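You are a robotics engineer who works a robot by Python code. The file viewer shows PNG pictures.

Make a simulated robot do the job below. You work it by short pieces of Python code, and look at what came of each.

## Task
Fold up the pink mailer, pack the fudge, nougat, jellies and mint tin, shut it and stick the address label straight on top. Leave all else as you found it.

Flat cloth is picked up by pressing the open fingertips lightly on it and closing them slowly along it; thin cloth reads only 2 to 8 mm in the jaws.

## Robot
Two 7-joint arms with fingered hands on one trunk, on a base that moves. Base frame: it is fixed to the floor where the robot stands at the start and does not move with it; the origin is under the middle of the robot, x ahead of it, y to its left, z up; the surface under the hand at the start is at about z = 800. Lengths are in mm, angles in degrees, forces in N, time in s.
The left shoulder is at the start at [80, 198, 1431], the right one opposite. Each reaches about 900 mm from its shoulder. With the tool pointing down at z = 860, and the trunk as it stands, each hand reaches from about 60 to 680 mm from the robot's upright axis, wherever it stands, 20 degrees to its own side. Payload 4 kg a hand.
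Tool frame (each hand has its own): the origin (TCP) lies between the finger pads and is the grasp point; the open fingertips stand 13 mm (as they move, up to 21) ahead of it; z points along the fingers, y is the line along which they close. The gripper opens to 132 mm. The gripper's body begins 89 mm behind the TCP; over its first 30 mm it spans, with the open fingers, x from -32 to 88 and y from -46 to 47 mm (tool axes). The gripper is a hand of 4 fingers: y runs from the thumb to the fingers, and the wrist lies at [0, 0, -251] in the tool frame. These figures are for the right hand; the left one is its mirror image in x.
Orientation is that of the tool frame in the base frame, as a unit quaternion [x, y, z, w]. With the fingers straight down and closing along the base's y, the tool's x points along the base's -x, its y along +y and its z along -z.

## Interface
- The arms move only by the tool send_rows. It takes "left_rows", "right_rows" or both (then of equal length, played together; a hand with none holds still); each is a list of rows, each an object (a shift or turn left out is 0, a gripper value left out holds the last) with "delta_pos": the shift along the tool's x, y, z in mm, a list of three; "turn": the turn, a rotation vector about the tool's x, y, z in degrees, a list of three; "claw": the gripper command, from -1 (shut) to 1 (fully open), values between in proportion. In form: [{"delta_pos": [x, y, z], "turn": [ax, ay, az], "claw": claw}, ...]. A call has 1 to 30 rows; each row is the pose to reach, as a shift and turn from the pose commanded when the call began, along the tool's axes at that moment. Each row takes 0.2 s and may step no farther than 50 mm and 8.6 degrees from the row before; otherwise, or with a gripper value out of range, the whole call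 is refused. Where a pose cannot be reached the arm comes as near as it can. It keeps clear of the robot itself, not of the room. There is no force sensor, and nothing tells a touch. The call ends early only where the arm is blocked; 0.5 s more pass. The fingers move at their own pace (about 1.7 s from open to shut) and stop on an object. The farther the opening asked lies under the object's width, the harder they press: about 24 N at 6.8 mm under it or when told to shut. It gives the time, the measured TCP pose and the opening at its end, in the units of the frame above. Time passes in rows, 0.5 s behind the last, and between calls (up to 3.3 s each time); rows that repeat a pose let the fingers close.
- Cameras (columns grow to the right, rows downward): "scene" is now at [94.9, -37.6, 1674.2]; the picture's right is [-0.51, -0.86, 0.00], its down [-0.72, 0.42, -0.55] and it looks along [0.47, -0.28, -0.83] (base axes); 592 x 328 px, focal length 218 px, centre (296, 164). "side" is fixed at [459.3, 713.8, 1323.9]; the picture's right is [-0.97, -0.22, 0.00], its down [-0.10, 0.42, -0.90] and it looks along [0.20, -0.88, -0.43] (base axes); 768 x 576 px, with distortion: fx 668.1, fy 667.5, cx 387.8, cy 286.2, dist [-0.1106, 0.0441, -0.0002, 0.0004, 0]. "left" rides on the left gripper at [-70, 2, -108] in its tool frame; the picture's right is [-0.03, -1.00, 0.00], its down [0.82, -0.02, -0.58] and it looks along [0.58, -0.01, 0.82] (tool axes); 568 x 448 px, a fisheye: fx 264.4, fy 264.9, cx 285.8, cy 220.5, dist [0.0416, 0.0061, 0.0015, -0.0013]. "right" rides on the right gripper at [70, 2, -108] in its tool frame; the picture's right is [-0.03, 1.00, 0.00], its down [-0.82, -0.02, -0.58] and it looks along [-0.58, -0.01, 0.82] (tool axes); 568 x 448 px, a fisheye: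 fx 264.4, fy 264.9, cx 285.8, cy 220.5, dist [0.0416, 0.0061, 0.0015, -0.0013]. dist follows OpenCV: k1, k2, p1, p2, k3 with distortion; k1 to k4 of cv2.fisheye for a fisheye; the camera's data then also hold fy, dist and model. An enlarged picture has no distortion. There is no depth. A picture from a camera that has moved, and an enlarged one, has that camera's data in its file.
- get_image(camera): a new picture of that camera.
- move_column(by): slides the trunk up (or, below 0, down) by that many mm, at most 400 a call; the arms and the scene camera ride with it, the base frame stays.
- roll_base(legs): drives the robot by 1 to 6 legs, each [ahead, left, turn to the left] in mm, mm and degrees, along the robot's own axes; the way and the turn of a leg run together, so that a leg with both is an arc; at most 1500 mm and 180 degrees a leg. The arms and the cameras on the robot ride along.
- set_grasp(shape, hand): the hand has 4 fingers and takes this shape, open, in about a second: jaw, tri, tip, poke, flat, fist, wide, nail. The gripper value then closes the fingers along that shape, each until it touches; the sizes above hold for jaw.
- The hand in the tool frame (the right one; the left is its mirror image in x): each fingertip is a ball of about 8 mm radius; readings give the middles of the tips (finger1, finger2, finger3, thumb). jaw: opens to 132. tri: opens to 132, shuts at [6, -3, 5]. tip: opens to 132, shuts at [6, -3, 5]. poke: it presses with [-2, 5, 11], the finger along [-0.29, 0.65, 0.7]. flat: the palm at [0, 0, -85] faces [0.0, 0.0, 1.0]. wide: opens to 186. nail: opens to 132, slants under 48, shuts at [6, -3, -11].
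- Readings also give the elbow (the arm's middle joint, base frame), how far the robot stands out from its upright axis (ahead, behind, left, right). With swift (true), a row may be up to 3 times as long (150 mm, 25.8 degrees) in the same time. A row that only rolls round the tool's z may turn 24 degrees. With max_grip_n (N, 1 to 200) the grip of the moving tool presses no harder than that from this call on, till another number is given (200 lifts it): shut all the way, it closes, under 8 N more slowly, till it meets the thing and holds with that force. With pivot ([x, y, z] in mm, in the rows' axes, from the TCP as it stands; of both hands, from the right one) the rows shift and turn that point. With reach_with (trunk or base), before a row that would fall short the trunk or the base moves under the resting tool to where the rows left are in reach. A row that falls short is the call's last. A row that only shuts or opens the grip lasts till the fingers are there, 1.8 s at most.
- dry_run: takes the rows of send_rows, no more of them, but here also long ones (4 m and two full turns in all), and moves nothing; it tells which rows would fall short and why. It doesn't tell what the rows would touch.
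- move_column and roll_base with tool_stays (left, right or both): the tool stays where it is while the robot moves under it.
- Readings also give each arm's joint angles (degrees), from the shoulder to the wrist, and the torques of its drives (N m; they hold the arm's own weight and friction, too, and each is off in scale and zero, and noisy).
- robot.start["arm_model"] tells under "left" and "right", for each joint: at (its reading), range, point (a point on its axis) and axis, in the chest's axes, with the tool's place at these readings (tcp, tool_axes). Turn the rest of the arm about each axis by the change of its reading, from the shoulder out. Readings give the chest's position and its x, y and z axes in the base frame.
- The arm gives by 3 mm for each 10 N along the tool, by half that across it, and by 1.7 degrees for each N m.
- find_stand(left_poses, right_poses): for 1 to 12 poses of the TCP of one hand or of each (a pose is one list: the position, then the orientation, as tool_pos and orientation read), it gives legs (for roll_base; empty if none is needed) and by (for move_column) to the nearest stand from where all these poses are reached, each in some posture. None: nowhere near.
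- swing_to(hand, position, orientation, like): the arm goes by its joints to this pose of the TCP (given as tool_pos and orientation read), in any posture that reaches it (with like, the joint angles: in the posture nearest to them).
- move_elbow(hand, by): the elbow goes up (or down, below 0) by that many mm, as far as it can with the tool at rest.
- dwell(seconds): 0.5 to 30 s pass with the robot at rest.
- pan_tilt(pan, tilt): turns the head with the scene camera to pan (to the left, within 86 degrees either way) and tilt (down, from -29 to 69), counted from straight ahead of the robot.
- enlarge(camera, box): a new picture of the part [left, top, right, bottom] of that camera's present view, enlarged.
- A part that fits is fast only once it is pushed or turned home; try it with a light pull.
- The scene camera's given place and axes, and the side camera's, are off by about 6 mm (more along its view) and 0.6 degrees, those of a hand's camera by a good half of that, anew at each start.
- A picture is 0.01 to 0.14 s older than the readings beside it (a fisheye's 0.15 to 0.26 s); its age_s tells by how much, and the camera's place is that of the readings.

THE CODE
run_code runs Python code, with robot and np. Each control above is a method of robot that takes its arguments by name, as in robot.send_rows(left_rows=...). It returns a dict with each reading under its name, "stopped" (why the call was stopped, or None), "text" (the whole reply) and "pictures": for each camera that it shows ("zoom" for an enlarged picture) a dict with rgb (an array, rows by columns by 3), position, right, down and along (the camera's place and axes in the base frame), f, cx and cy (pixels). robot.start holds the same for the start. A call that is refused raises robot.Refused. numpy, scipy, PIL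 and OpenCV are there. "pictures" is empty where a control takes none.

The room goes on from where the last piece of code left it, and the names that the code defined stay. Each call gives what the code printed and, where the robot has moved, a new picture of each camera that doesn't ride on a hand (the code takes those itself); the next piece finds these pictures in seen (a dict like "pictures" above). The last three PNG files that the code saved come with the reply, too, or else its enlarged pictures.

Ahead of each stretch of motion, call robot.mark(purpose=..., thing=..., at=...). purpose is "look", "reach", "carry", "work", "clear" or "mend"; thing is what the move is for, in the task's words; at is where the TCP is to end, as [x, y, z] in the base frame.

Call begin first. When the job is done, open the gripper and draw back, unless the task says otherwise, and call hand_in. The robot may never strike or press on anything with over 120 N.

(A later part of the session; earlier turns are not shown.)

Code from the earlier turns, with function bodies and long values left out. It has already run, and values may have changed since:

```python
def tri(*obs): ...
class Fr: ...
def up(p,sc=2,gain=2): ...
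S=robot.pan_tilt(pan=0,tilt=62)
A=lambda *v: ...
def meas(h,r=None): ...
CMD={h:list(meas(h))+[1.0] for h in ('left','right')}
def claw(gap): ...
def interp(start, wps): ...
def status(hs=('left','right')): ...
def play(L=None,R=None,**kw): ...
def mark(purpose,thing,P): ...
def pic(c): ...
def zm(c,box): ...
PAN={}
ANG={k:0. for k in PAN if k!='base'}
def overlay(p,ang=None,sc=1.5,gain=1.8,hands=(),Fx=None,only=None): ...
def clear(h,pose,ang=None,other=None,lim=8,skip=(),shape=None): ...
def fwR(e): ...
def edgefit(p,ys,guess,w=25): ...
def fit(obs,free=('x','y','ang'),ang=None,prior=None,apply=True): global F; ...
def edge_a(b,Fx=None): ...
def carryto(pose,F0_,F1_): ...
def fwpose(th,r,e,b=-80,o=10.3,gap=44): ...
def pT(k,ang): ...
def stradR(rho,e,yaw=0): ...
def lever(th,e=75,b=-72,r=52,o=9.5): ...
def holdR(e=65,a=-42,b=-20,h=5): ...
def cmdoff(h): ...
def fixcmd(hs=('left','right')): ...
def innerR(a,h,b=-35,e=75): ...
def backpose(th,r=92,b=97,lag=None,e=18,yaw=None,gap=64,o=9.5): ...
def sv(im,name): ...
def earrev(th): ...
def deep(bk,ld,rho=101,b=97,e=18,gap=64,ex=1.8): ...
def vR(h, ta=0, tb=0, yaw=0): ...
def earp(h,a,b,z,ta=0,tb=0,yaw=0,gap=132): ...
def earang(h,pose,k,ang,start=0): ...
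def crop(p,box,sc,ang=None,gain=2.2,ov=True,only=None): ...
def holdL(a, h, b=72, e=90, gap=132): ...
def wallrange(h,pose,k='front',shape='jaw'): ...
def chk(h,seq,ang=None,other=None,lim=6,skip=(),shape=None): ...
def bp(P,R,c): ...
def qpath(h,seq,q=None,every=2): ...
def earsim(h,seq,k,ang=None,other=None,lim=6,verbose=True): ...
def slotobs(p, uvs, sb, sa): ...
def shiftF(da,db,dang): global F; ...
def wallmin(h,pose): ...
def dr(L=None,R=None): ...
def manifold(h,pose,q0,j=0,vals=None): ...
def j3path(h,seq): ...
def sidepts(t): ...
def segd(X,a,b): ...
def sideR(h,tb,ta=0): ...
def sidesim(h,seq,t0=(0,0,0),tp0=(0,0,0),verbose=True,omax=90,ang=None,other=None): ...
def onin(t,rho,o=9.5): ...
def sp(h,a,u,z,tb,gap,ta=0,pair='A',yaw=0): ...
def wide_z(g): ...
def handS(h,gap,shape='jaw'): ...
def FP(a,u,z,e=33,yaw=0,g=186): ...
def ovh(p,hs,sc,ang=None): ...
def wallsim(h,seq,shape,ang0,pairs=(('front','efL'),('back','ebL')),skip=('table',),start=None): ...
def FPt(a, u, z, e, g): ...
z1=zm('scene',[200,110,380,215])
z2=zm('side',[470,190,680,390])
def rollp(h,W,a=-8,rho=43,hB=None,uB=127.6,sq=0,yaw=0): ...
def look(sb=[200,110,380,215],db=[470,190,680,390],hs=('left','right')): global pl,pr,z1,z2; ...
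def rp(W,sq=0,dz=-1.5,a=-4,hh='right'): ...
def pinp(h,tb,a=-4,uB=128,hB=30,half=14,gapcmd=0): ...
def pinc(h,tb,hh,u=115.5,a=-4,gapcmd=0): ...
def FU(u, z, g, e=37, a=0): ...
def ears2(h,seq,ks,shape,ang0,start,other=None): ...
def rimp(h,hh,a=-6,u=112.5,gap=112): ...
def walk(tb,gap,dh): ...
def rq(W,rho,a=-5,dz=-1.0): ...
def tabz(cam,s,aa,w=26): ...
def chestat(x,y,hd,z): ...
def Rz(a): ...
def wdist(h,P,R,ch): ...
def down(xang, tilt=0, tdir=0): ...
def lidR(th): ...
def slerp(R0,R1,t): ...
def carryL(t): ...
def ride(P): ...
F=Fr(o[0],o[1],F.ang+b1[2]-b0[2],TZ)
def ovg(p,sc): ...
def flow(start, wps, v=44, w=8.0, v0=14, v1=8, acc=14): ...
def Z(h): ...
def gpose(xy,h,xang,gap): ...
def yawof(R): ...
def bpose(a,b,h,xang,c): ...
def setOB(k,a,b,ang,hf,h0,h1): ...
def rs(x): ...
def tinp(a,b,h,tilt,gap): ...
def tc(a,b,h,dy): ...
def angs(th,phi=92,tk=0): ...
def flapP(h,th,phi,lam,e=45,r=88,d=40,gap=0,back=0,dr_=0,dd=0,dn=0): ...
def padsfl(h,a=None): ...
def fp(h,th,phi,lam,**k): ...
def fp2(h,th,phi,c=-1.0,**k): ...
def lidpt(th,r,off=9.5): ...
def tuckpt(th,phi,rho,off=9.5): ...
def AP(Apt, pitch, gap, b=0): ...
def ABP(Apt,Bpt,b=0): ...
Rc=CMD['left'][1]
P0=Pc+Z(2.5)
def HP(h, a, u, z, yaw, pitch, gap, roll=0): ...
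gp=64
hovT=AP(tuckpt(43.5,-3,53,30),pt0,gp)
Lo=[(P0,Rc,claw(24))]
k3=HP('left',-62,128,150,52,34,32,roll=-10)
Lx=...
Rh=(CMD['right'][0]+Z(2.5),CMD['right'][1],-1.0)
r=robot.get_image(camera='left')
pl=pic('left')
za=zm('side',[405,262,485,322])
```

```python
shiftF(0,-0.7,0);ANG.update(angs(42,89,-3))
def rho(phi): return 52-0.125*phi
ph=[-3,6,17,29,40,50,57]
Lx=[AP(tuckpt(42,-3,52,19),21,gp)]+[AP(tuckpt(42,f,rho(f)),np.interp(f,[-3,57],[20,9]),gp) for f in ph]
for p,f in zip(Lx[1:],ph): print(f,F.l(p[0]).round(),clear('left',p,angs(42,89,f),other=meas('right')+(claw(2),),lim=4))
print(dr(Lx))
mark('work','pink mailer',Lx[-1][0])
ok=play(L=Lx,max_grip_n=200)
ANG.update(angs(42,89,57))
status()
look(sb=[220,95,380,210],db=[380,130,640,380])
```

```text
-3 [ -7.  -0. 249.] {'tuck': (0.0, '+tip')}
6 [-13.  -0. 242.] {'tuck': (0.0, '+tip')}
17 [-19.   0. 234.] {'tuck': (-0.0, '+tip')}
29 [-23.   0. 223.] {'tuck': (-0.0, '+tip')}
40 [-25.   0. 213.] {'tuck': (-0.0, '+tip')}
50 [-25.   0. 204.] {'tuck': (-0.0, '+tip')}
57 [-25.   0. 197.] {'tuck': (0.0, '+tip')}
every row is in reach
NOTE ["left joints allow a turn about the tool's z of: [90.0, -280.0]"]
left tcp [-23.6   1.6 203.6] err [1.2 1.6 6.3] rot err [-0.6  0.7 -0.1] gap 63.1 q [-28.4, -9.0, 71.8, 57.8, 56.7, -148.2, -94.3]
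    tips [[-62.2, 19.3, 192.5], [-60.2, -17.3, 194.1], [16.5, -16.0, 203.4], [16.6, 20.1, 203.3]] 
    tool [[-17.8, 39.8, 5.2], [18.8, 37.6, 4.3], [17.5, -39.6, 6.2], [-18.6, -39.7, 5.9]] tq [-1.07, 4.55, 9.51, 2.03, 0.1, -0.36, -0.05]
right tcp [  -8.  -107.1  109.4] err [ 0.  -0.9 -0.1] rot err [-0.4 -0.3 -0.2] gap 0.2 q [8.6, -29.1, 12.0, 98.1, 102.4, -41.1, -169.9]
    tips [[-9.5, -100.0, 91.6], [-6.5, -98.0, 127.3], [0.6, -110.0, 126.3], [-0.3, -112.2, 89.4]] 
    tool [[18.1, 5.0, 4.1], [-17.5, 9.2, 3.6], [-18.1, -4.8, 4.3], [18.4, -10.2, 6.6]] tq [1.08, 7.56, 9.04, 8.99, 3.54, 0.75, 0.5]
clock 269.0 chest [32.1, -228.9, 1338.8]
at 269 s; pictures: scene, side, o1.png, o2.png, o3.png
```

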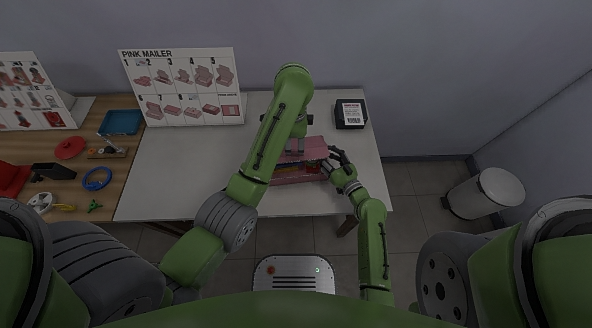

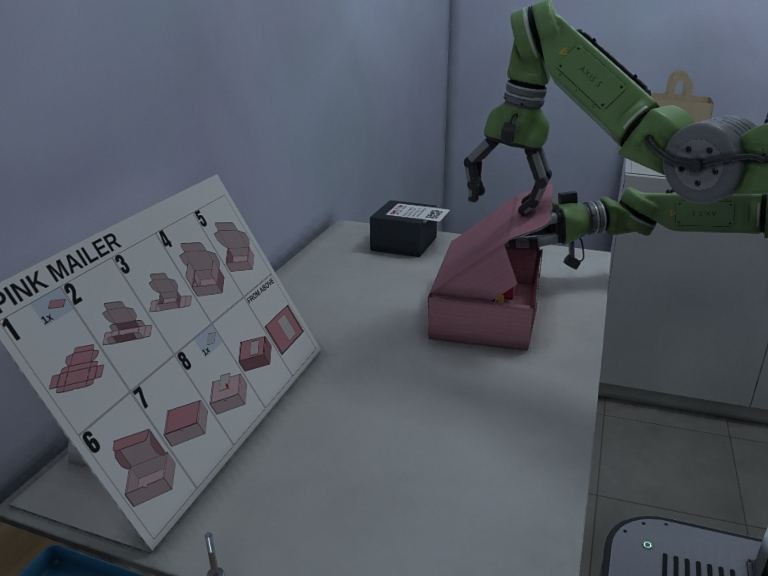

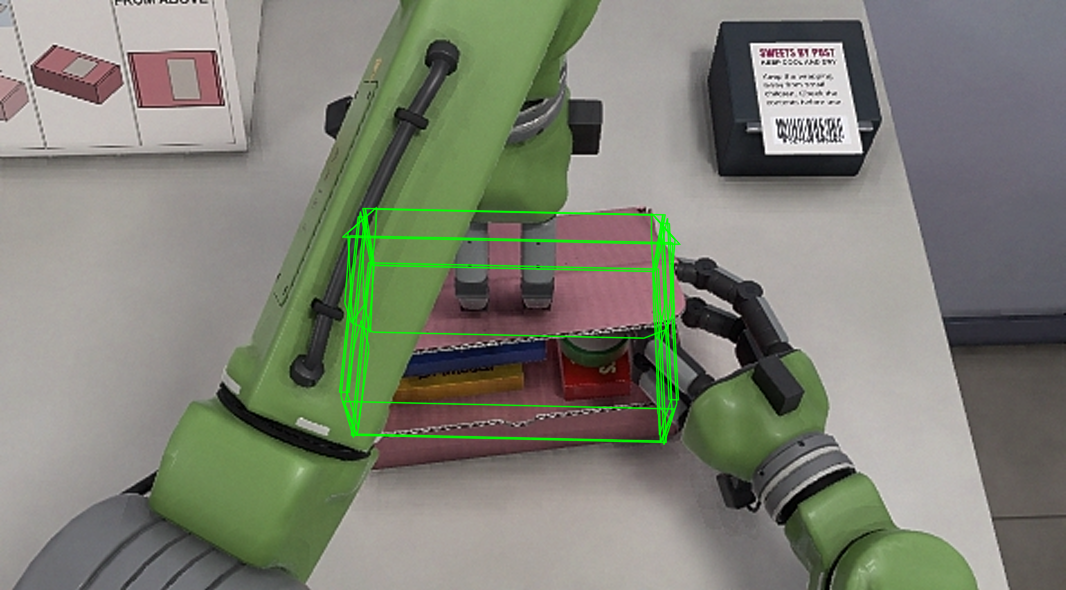

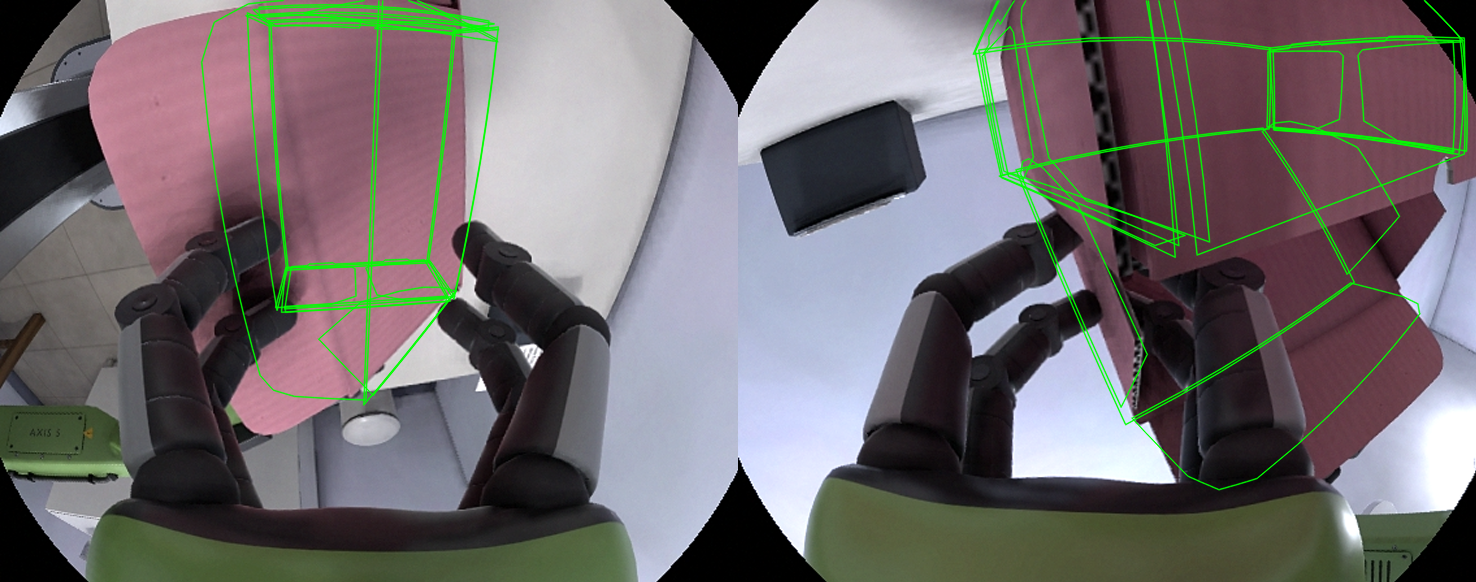

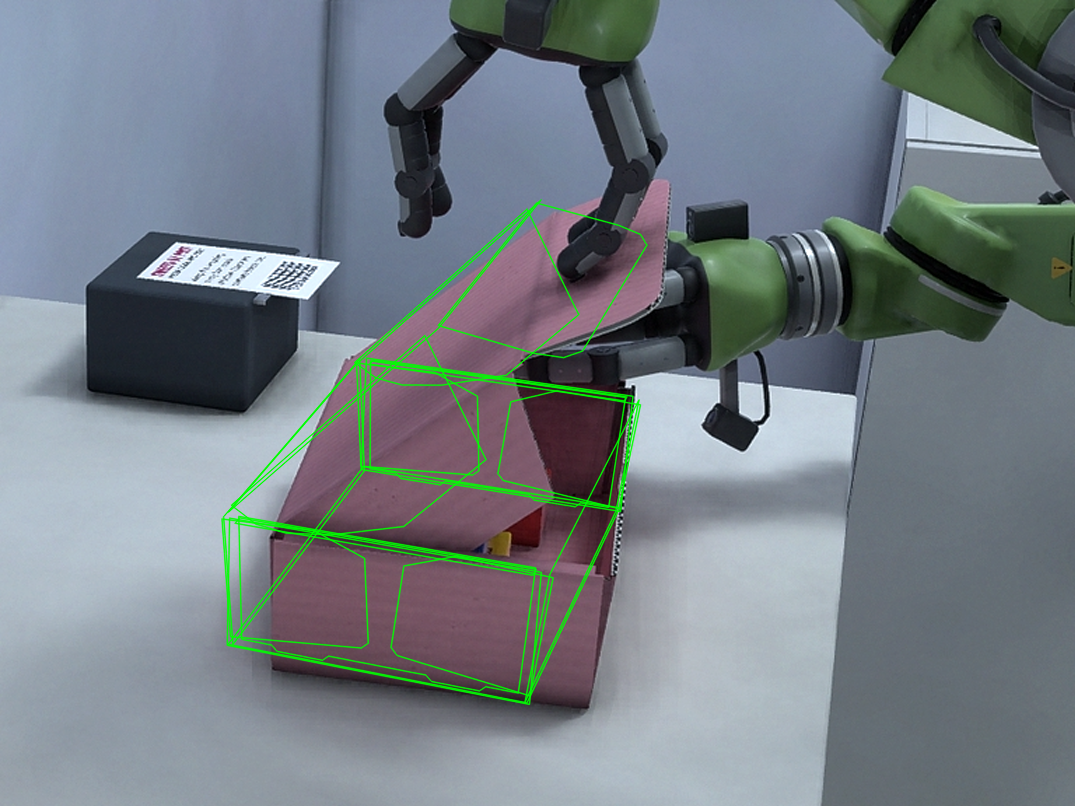

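```python
obs=[(z2,A(273,670)/1.4,'outL',(77.5,118),3),(z2,A(588,707)/1.4,'outL',(-77.5,118),3),(z2,A(277,539)/1.4,'outL',(77.5,189.5),3),(z2,A(603,577)/1.4,'outL',(-77.5,189.5),3),
(z2,A(552,491)/1.4,'flL',(269,168.5),1.5),(z2,A(515,375)/1.4,'flL',(289,106),1.5),(z2,A(668,184)/1.4,'tuck',(362,-83),1.5),(z2,A(661,297)/1.4,'tuck',(362,83),1.5),(z2,A(633,388)/1.4,'front',(-147,-115),1.5),
(z1,A(520,424)/1.8,'front',(-139,0),1.5),(z1,A(648,209)/1.8,'back',(147.5,-115),1.5),(pl,A(90,88)/1.3,'tuck',(362,83),3)]
F0=F;Fx,a_=fit(obs,free=('x','y','ang','lid','tuck'));print(F0.l(F.o),F.ang-F0.ang)
status()
P,R=meas('left');Rk,tk=pT('tuck',ANG);print(((F.l(P+np.array(S['left_fingertips'])@R.T)-tk)@Rk-A(297.5,0,1.5)).round(1))
ANG['flR']=97;print(padsfl('right'))
look(sb=[220,95,380,210],db=[400,160,620,360])
```

```text
{'x': 524.3, 'y': -299.7, 'ang': -1.3, 'lid': 54.1, 'tuck': 12.0} resid mm [0.6 2.  1.3 0.5 4.  4.5 2.4 3.1 4.7 2.  3.2 8.1]
[-12.42215966   3.52060863   0.        ] 7.843108679876081
left tcp [-11.3  -0.4 203.6] err [1.4 1.4 6.3] rot err [-0.5  0.7 -0.1] gap 63.1 q [-28.4, -9.0, 71.8, 57.8, 56.7, -148.2, -94.3]
    tips [[-47.1, 22.4, 192.5], [-50.2, -14.1, 194.1], [25.9, -23.3, 203.4], [31.0, 12.4, 203.3]] 
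    tool [[-17.8, 39.8, 5.2], [18.8, 37.6, 4.3], [17.5, -39.6, 6.2], [-18.6, -39.7, 5.9]] tq [-1.07, 4.55, 9.51, 2.03, 0.1, -0.36, -0.05]
right tcp [ -10.8 -110.1  109.4] err [-0.1 -0.9 -0.1] rot err [-0.5 -0.3 -0.2] gap 0.2 q [8.6, -29.1, 12.0, 98.1, 102.4, -41.1, -169.9]
    tips [[-11.2, -102.9, 91.6], [-8.0, -101.4, 127.3], [-2.6, -114.3, 126.3], [-3.8, -116.3, 89.4]] 
    tool [[18.1, 5.0, 4.1], [-17.5, 9.2, 3.6], [-18.1, -4.8, 4.3], [18.4, -10.2, 6.6]] tq [1.08, 7.56, 9.04, 8.99, 3.54, 0.75, 0.5]
clock 269.0 chest [32.1, -228.9, 1338.8]
[[ 25.   22.4 -11.4]
 [ 28.5 -14.1 -11.4]
 [-33.7 -23.3 -56.2]
 [-38.2  12.4 -58.6]]
[[ 83.7  46.8  -2.6]
 [104.6  18.2   2.4]
 [ 99.8  13.8 -10. ]
 [ 76.6  42.1 -15.5]]
at 269 s; pictures: o1.png, o2.png, o3.png
```

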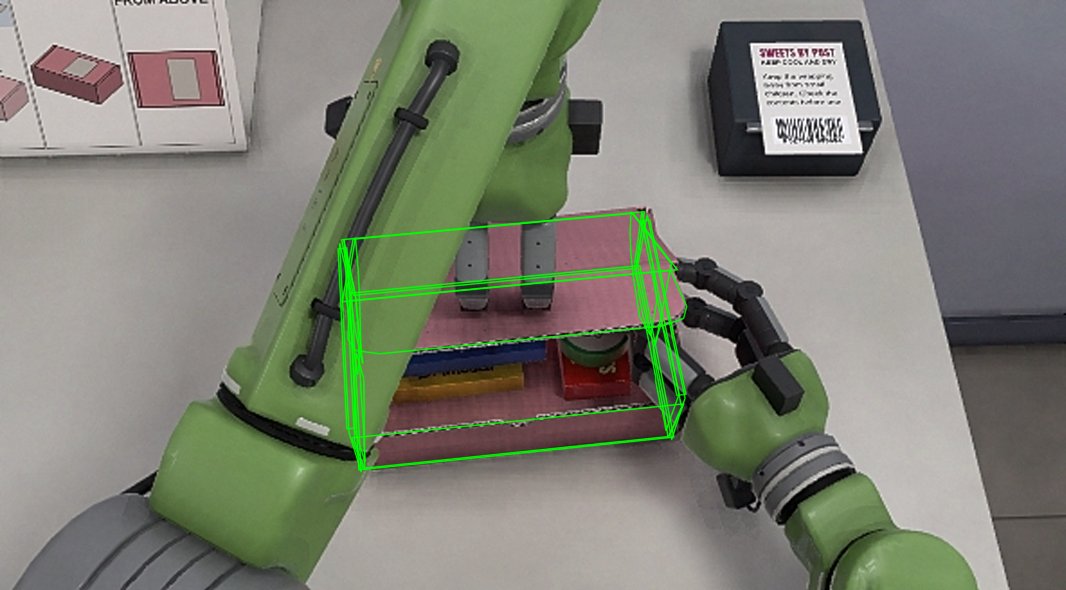

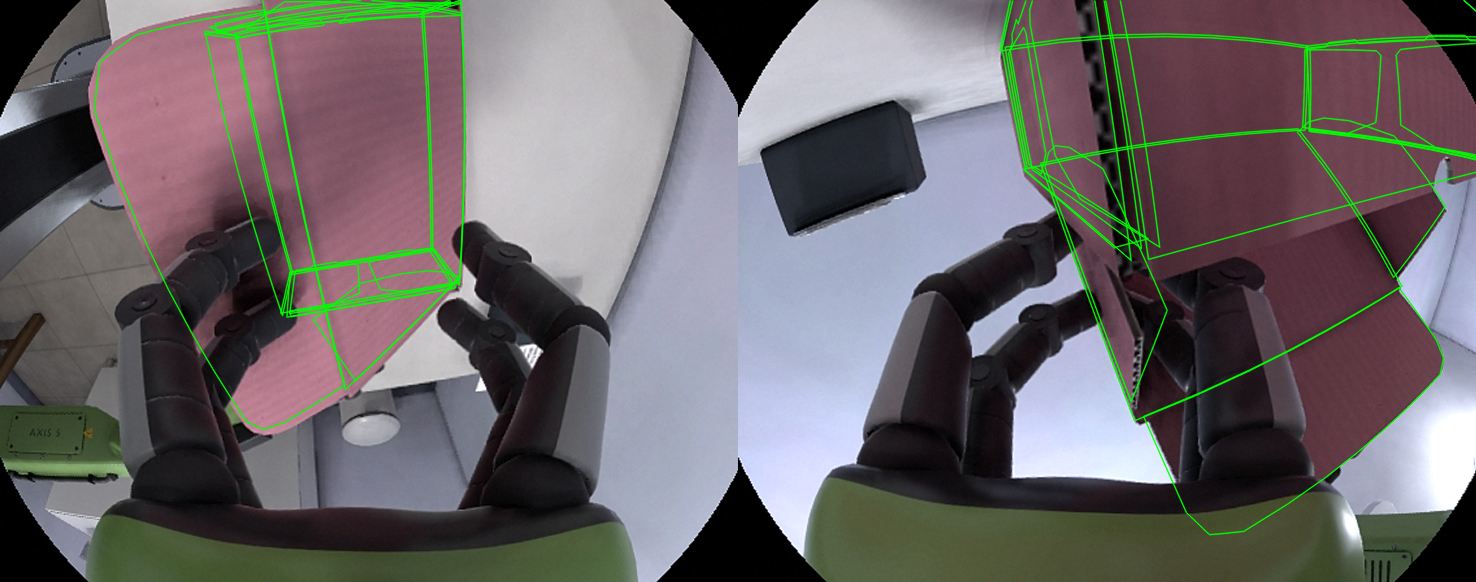

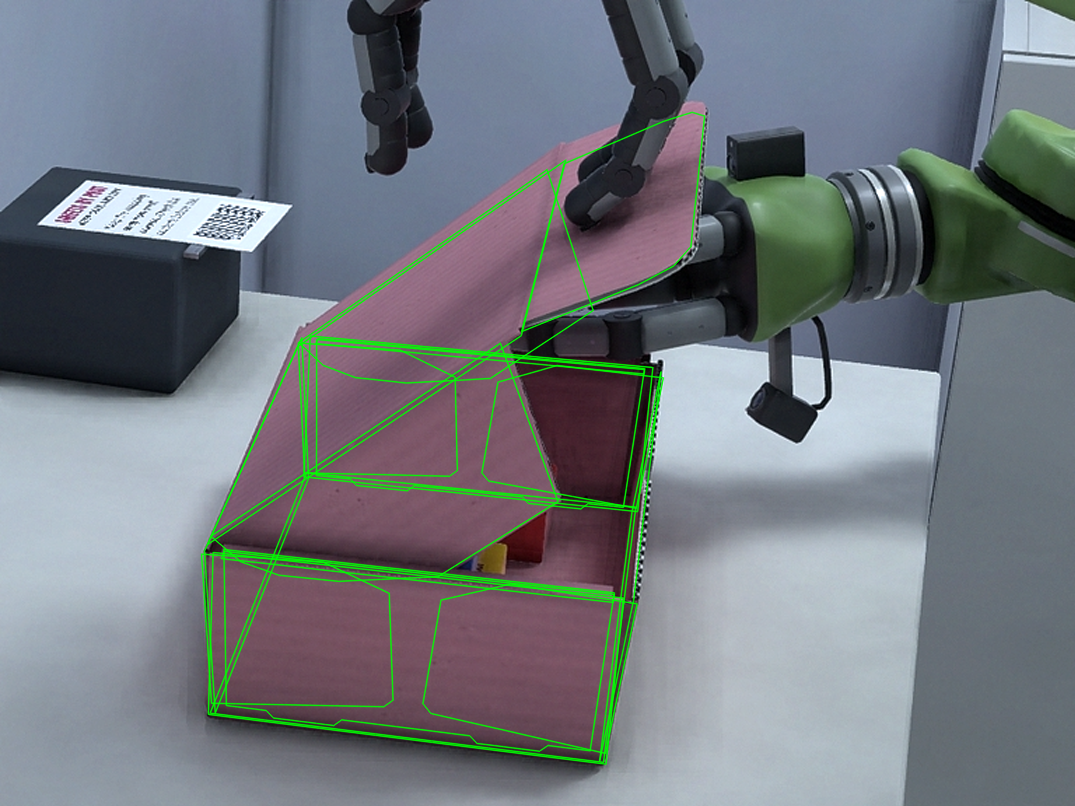

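```python
za=zm('scene',[305,128,345,185]);zb=zm('right',[180,60,400,340]);zc=zm('side',[470,215,560,285])
sv(up(za,2.0,2.0),'o1.png');sv(up(zb,1.5,2.6),'o2.png');sv(up(zc,1.4,2.4),'o3.png')
```

```text
at 269 s; pictures: o1.png, o2.png, o3.png
```

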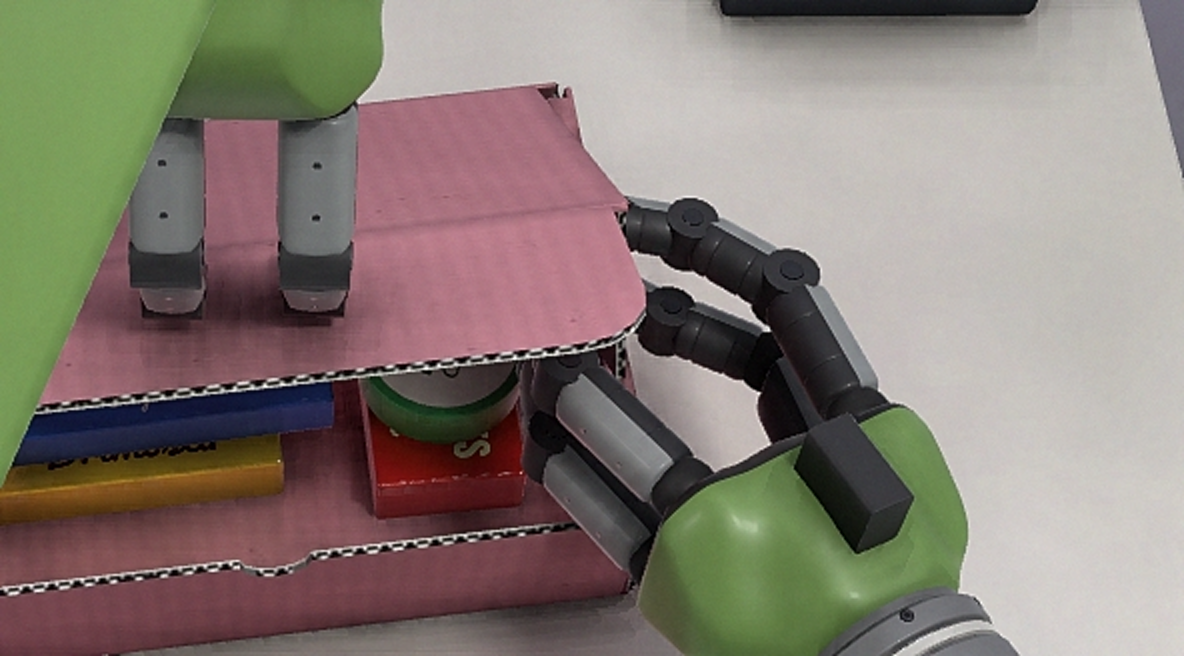

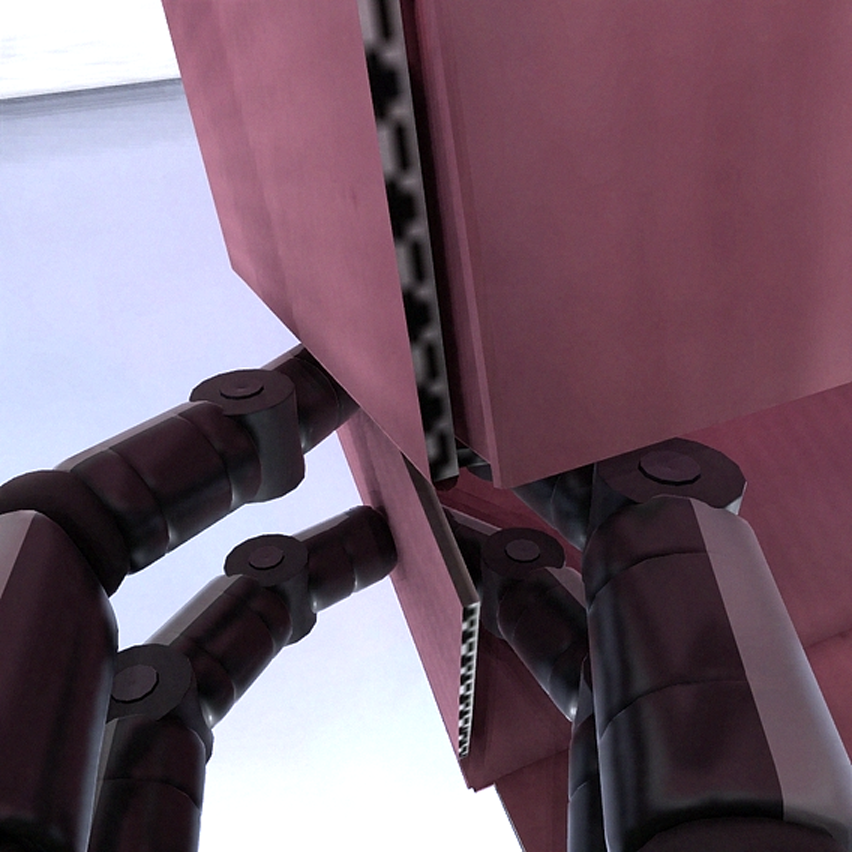

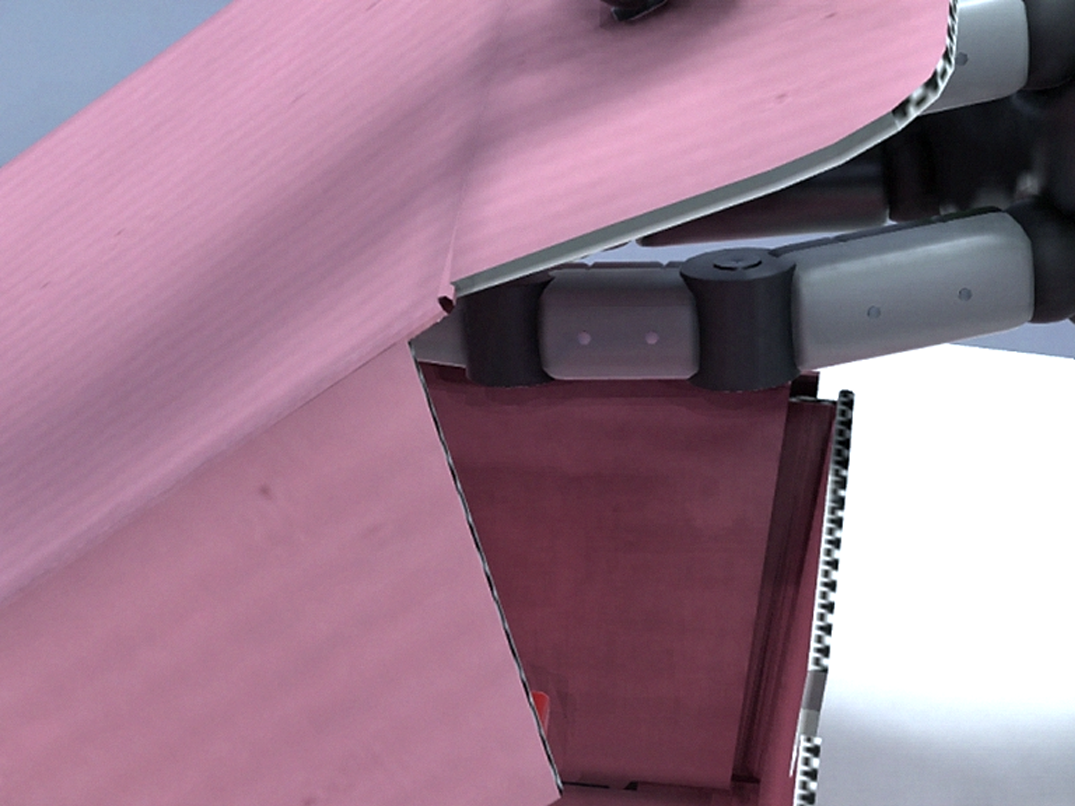

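```python
X,e=tri((zb,A(470,603)/1.5),(za,A(622,372)/2.0));print('right flap corner',F.l(X),e)
Pc,Rc,c=CMD['left']
Lu=interp(CMD['left'],[(Pc+F.R@A(2.5,0,7),Rc,c,4,2)])
mark('mend','pink mailer',Lu[-1][0])
ok=play(L=Lu)
Pr,Rr_,_=CMD['right']
ok=ok and play(R=[(Pr,Rr_,claw(24))],max_grip_n=200)
status()
look(sb=[220,95,380,210],db=[400,160,620,360])
```

```text
right flap corner [ -48.67416995 -107.82912982  112.17937368] [1.3983534354536342, 1.3983534354536675]
NOTE ["left joints allow a turn about the tool's z of: [90.0, -280.0]"]
NOTE ["right joints allow a turn about the tool's z of: [80.0, 0.0]"]
left tcp [ -9.4  -0.8 205.9] err [0.8 1.  1.6] rot err [ 0.1  0.2 -0. ] gap 63.7 q [-28.6, -8.7, 72.0, 57.6, 56.2, -148.5, -94.3]
    tips [[-44.5, 22.5, 193.9], [-49.4, -14.1, 195.4], [27.9, -23.6, 205.8], [32.9, 12.2, 206.2]] 
    tool [[-18.3, 39.3, 6.1], [18.7, 38.9, 4.6], [17.5, -39.6, 6.2], [-18.6, -39.7, 5.9]] tq [-0.27, 10.44, 17.1, 4.95, 0.15, -0.14, 0.05]
right tcp [ -10.4 -109.2  111.5] err [ 0.3 -0.   2. ] rot err [ 0.1  0.4 -0. ] gap 23.8 q [8.6, -29.5, 12.6, 98.3, 101.0, -41.1, -167.8]
    tips [[-14.9, -87.5, 95.2], [-10.1, -90.1, 130.8], [4.2, -127.1, 125.8], [-1.6, -124.9, 90.4]] 
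    tool [[18.3, 19.9, 5.4], [-17.7, 20.1, 4.7], [-17.6, -19.9, 5.5], [18.3, -20.1, 5.2]] tq [0.41, 2.28, 4.92, 4.95, 0.96, 0.04, 0.01]
clock 272.3 chest [31.9, -229.1, 1338.8]
at 272 s; pictures: scene, side, o1.png, o2.png, o3.png
```

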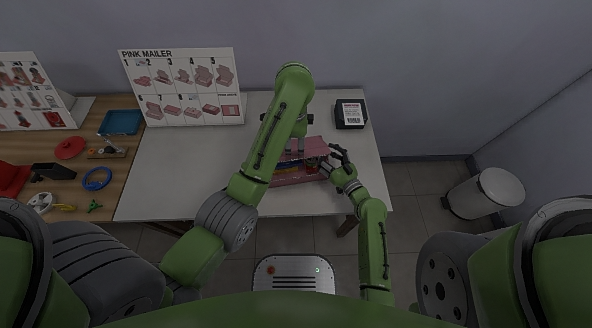

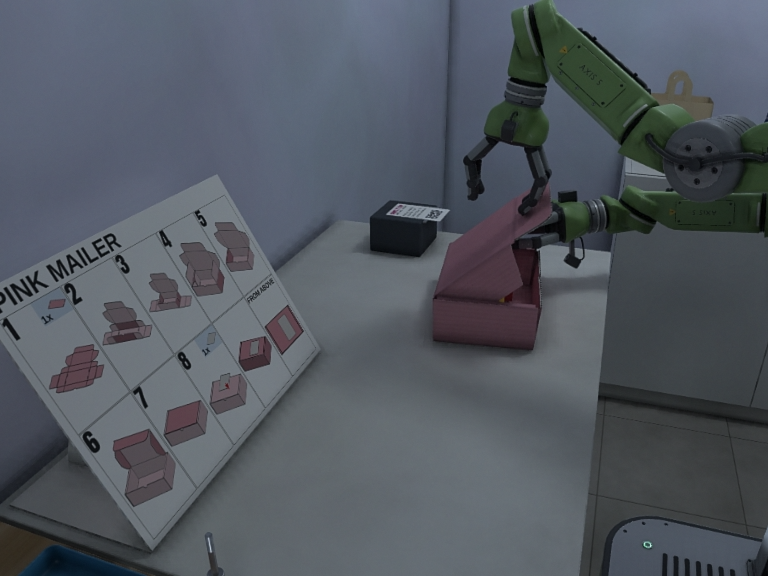

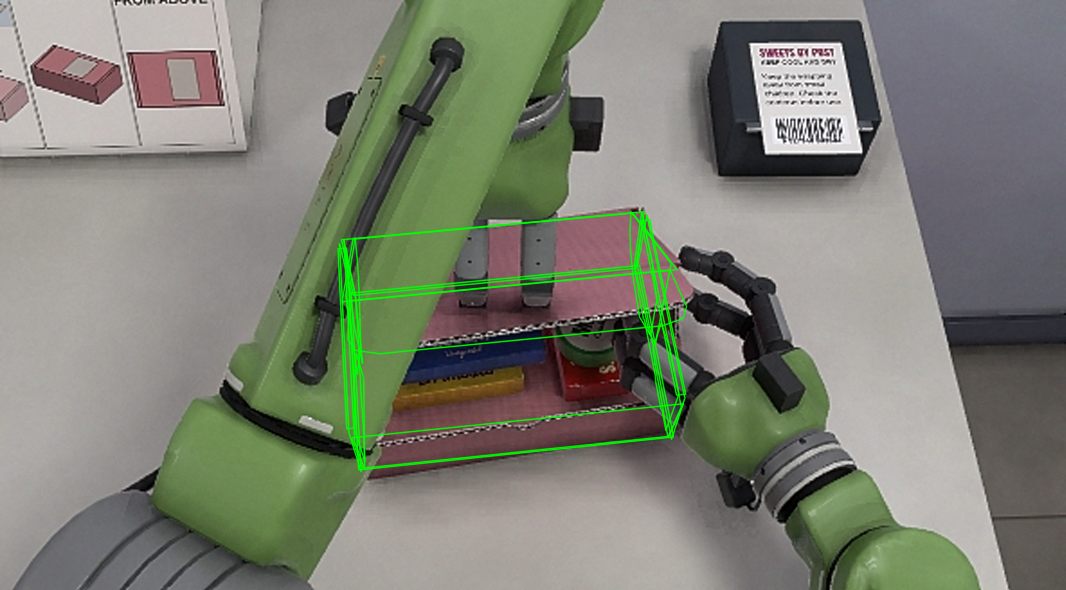

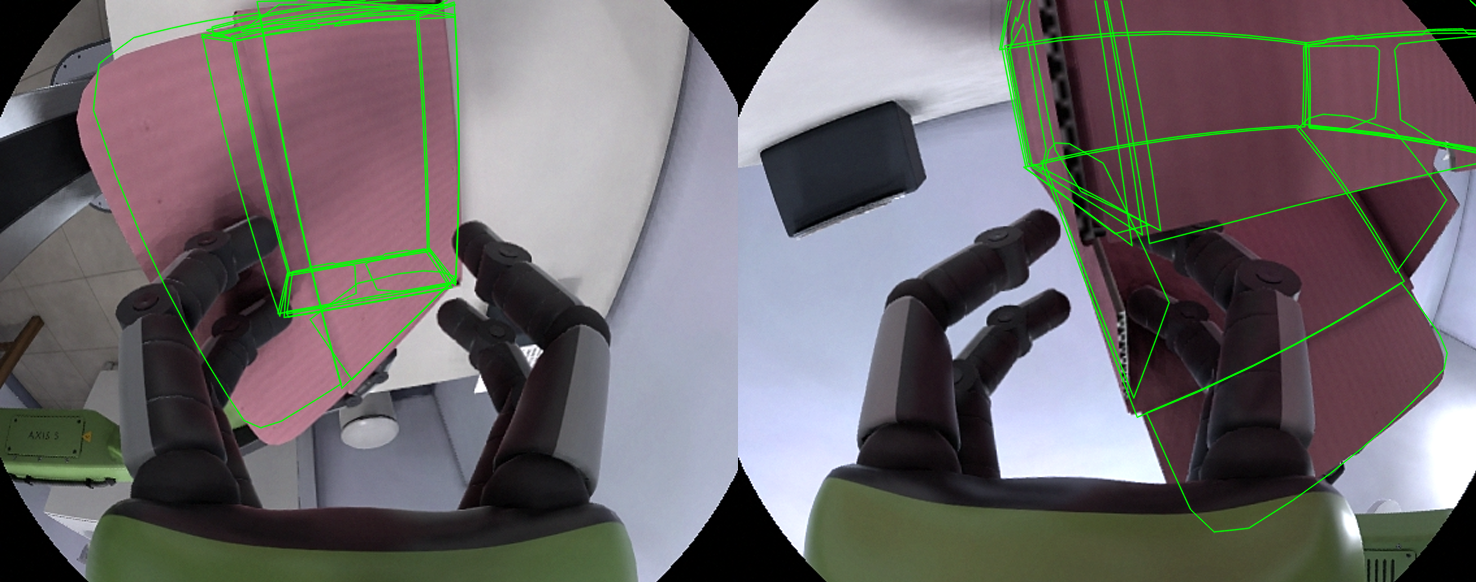

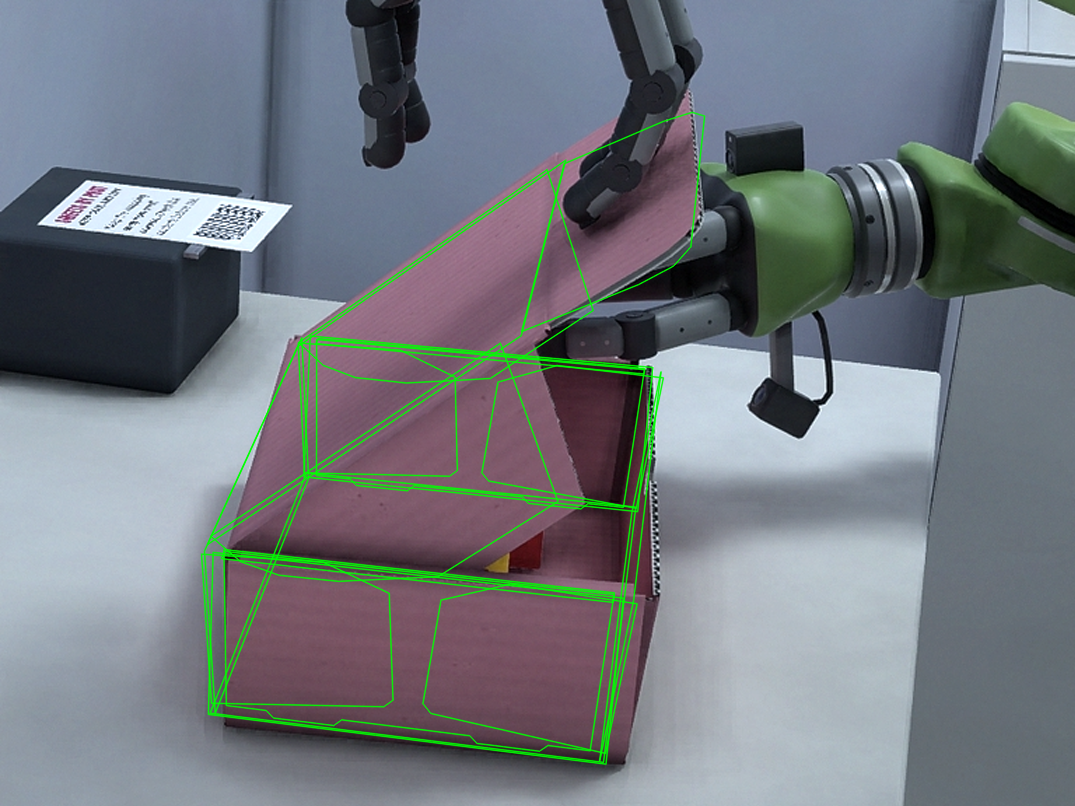

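```python
for k in PAN: print(k,PAN[k][0],PAN[k][1],PAN[k][2],np.array(PAN[k][3]).round(1).tolist())
ANG['flR']=89
look([220,95,380,210],[400,160,620,360])
```

```text
base None None None [[-76.5, -118.0], [76.5, -118.0], [76.5, 118.0], [-76.5, 118.0]]
front base (-76.5, 0) (-1, 0) [[-76.5, -115.0], [-147.0, -115.0], [-147.0, 115.0], [-76.5, 115.0]]
back base (76.5, 0) (1, 0) [[76.5, -115.0], [147.5, -115.0], [147.5, 115.0], [76.5, 115.0]]
lid back (147.5, 0) (1, 0) [[147.5, -106.5], [297.5, -106.5], [297.5, 106.5], [147.5, 106.5]]
tuck lid (297.5, 0) (1, 0) [[297.5, -102.0], [343.0, -102.0], [356.0, -97.0], [362.0, -83.0], [362.0, 83.0], [356.0, 97.0], [343.0, 102.0], [297.5, 102.0]]
efL front (0, 115) (0, 1) [[-79.5, 115.0], [-79.5, 183.0], [-83.0, 186.7], [-129.0, 186.7], [-142.0, 162.0], [-145.0, 115.0]]
ebL back (0, 115) (0, 1) [[80.0, 115.0], [80.0, 183.0], [83.0, 186.7], [129.5, 186.7], [142.5, 162.0], [145.5, 115.0]]
outL base (0, 118) (0, 1) [[-77.5, 118.0], [-77.5, 189.5], [77.5, 189.5], [77.5, 118.0]]
rimL outL (0, 189.5) (0, 1) [[-74.0, 189.5], [-74.0, 196.0], [74.0, 196.0], [74.0, 189.5]]
inL rimL (0, 196) (0, 1) [[-74.0, 196.0], [-71.0, 264.5], [-55.0, 264.5], [-52.0, 267.5], [-28.0, 267.5], [-25.0, 264.5], [25.0, 264.5], [28.0, 267.5], [52.0, 267.5], [55.0, 264.5], [71.0, 264.5], [74.0, 196.0]]
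flL lid (0, 106) (0, 1) [[150.0, 106.0], [153.0, 121.0], [162.0, 134.0], [180.0, 149.0], [213.0, 168.5], [269.0, 168.5], [289.0, 106.0]]
efR front (0, -115) (0, -1) [[-79.5, -115.0], [-79.5, -183.0], [-83.0, -186.7], [-129.0, -186.7], [-142.0, -162.0], [-145.0, -115.0]]
ebR back (0, -115) (0, -1) [[80.0, -115.0], [80.0, -183.0], [83.0, -186.7], [129.5, -186.7], [142.5, -162.0], [145.5, -115.0]]
outR base (0, -118) (0, -1) [[-77.5, -118.0], [-77.5, -189.5], [77.5, -189.5], [77.5, -118.0]]
rimR outR (0, -189.5) (0, -1) [[-74.0, -189.5], [-74.0, -196.0], [74.0, -196.0], [74.0, -189.5]]
inR rimR (0, -196) (0, -1) [[-74.0, -196.0], [-71.0, -264.5], [-55.0, -264.5], [-52.0, -267.5], [-28.0, -267.5], [-25.0, -264.5], [25.0, -264.5], [28.0, -267.5], [52.0, -267.5], [55.0, -264.5], [71.0, -264.5], [74.0, -196.0]]
flR lid (0, -106) (0, -1) [[150.0, -106.0], [153.0, -121.0], [162.0, -134.0], [180.0, -149.0], [213.0, -168.5], [269.0, -168.5], [289.0, -106.0]]
at 272 s; pictures: o1.png, o2.png, o3.png
```

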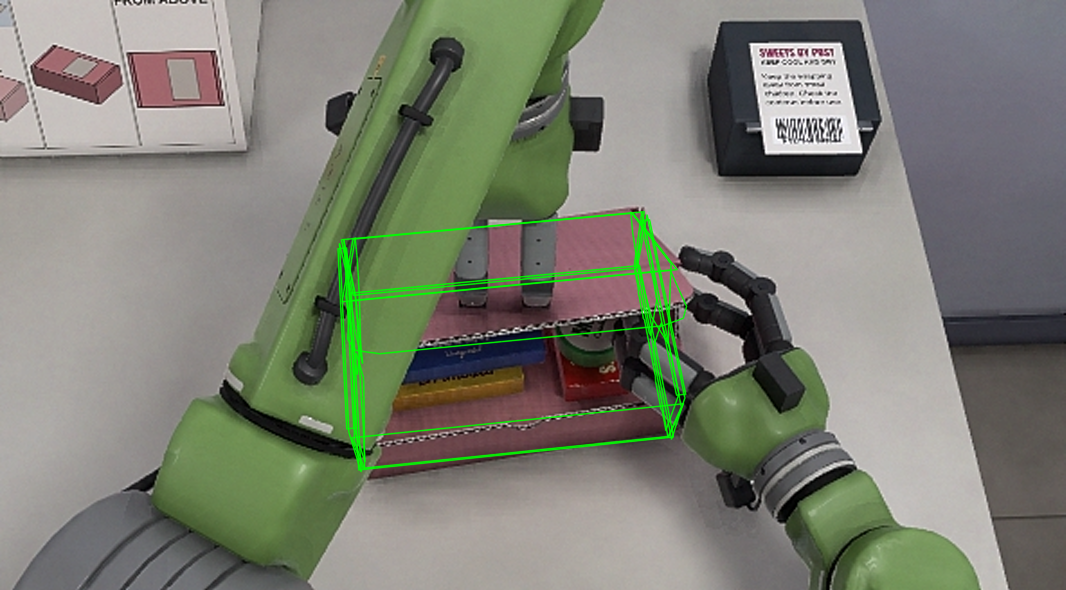

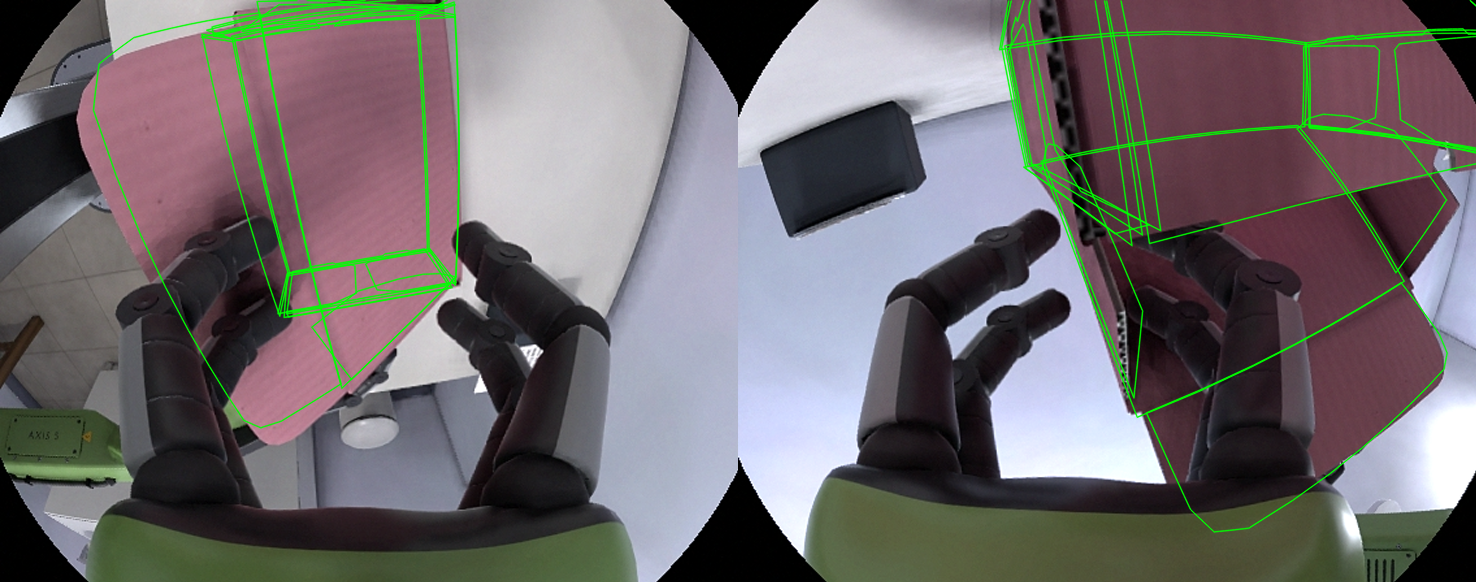

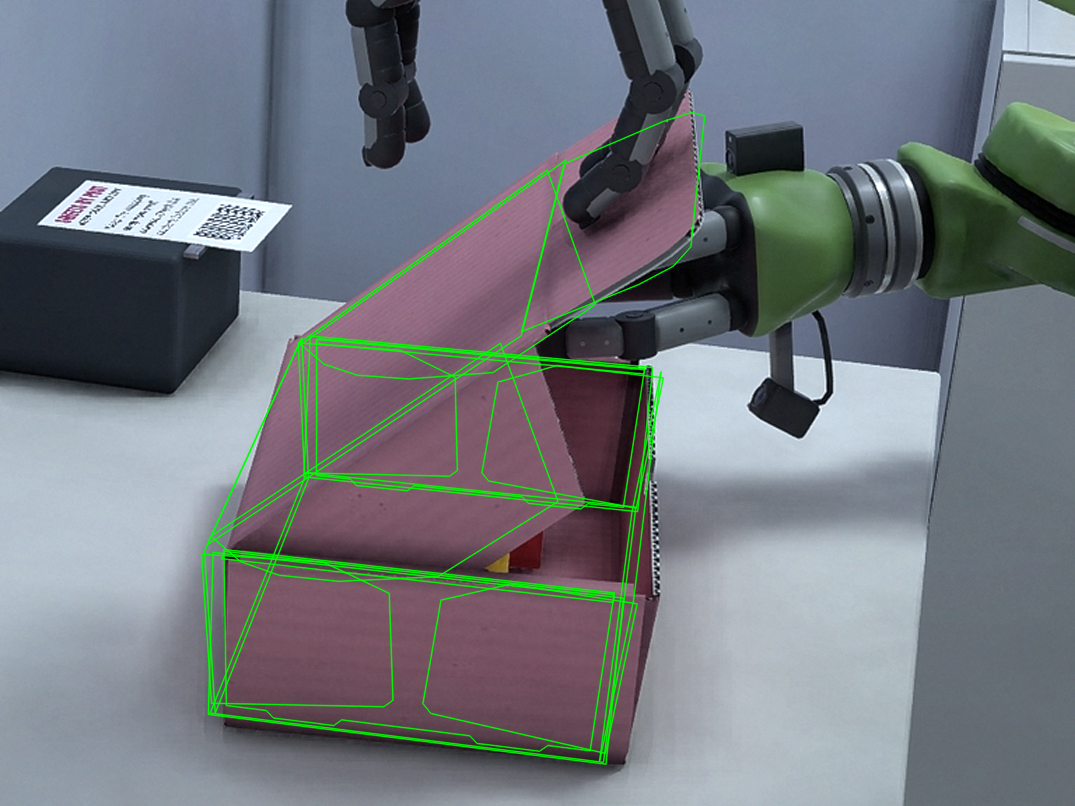

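```python
s2=1.4;s1=1.8
obs=[(z2,A(226,726)/s2,'outL',(77.5,118),3),(z2,A(626,764)/s2,'outL',(-77.5,118),3),(z2,A(643,597)/s2,'outL',(-77.5,189.5),3),
(z2,A(584,502)/s2,'flL',(269,168.5),3),(z2,A(538,346)/s2,'flL',(289,106),3),(z2,A(700,222)/s2,'tuck',(362,83),1.5),(z2,A(690,92)/s2,'tuck',(362,-83),1.5),
(z2,A(650,368)/s2,'front',(-147,-115),1.5),(z2,A(657,597)/s2,'front',(-147,115),1.5),(z1,A(672,437)/s1,'front',(-76.5,-115),3),(z1,A(640,208)/s1,'back',(147.5,-115),1.5)]
fit(obs,free=('x','y','ang','lid','tuck'))
print(ANG['lid']-5)
look([220,95,380,210],[400,160,620,360]);status()
```

```text
{'x': 521.9, 'y': -300.6, 'ang': 1.7, 'lid': 54.9, 'tuck': 2.5} resid mm [0.8 1.2 1.6 2.5 4.9 0.4 0.4 2.9 1.6 2.9 1.6]
49.916402251114924
left tcp [ -7.    0.5 205.9] err [0.8 1.  1.6] rot err [ 0.1  0.2 -0. ] gap 63.7 q [-28.6, -8.7, 72.0, 57.6, 56.2, -148.5, -94.3]
    tips [[-40.8, 25.6, 193.9], [-47.6, -10.8, 195.4], [29.0, -24.3, 205.8], [35.9, 11.2, 206.2]] 
    tool [[-18.3, 39.3, 6.1], [18.7, 38.9, 4.6], [17.5, -39.6, 6.2], [-18.6, -39.7, 5.9]] tq [-0.27, 10.44, 17.1, 4.95, 0.15, -0.14, 0.05]
right tcp [ -13.7 -107.8  111.5] err [ 0.3 -0.   2. ] rot err [ 0.1  0.4 -0. ] gap 23.8 q [8.6, -29.5, 12.6, 98.3, 101.0, -41.1, -167.8]
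    tips [[-17.1, -85.8, 95.2], [-12.4, -88.7, 130.8], [-0.1, -126.4, 125.8], [-5.8, -123.9, 90.4]] 
    tool [[18.3, 19.9, 5.4], [-17.7, 20.1, 4.7], [-17.6, -19.9, 5.5], [18.3, -20.1, 5.2]] tq [0.41, 2.28, 4.92, 4.95, 0.96, 0.04, 0.01]
clock 272.3 chest [31.9, -229.1, 1338.8]
at 272 s; pictures: o1.png, o2.png, o3.png
```

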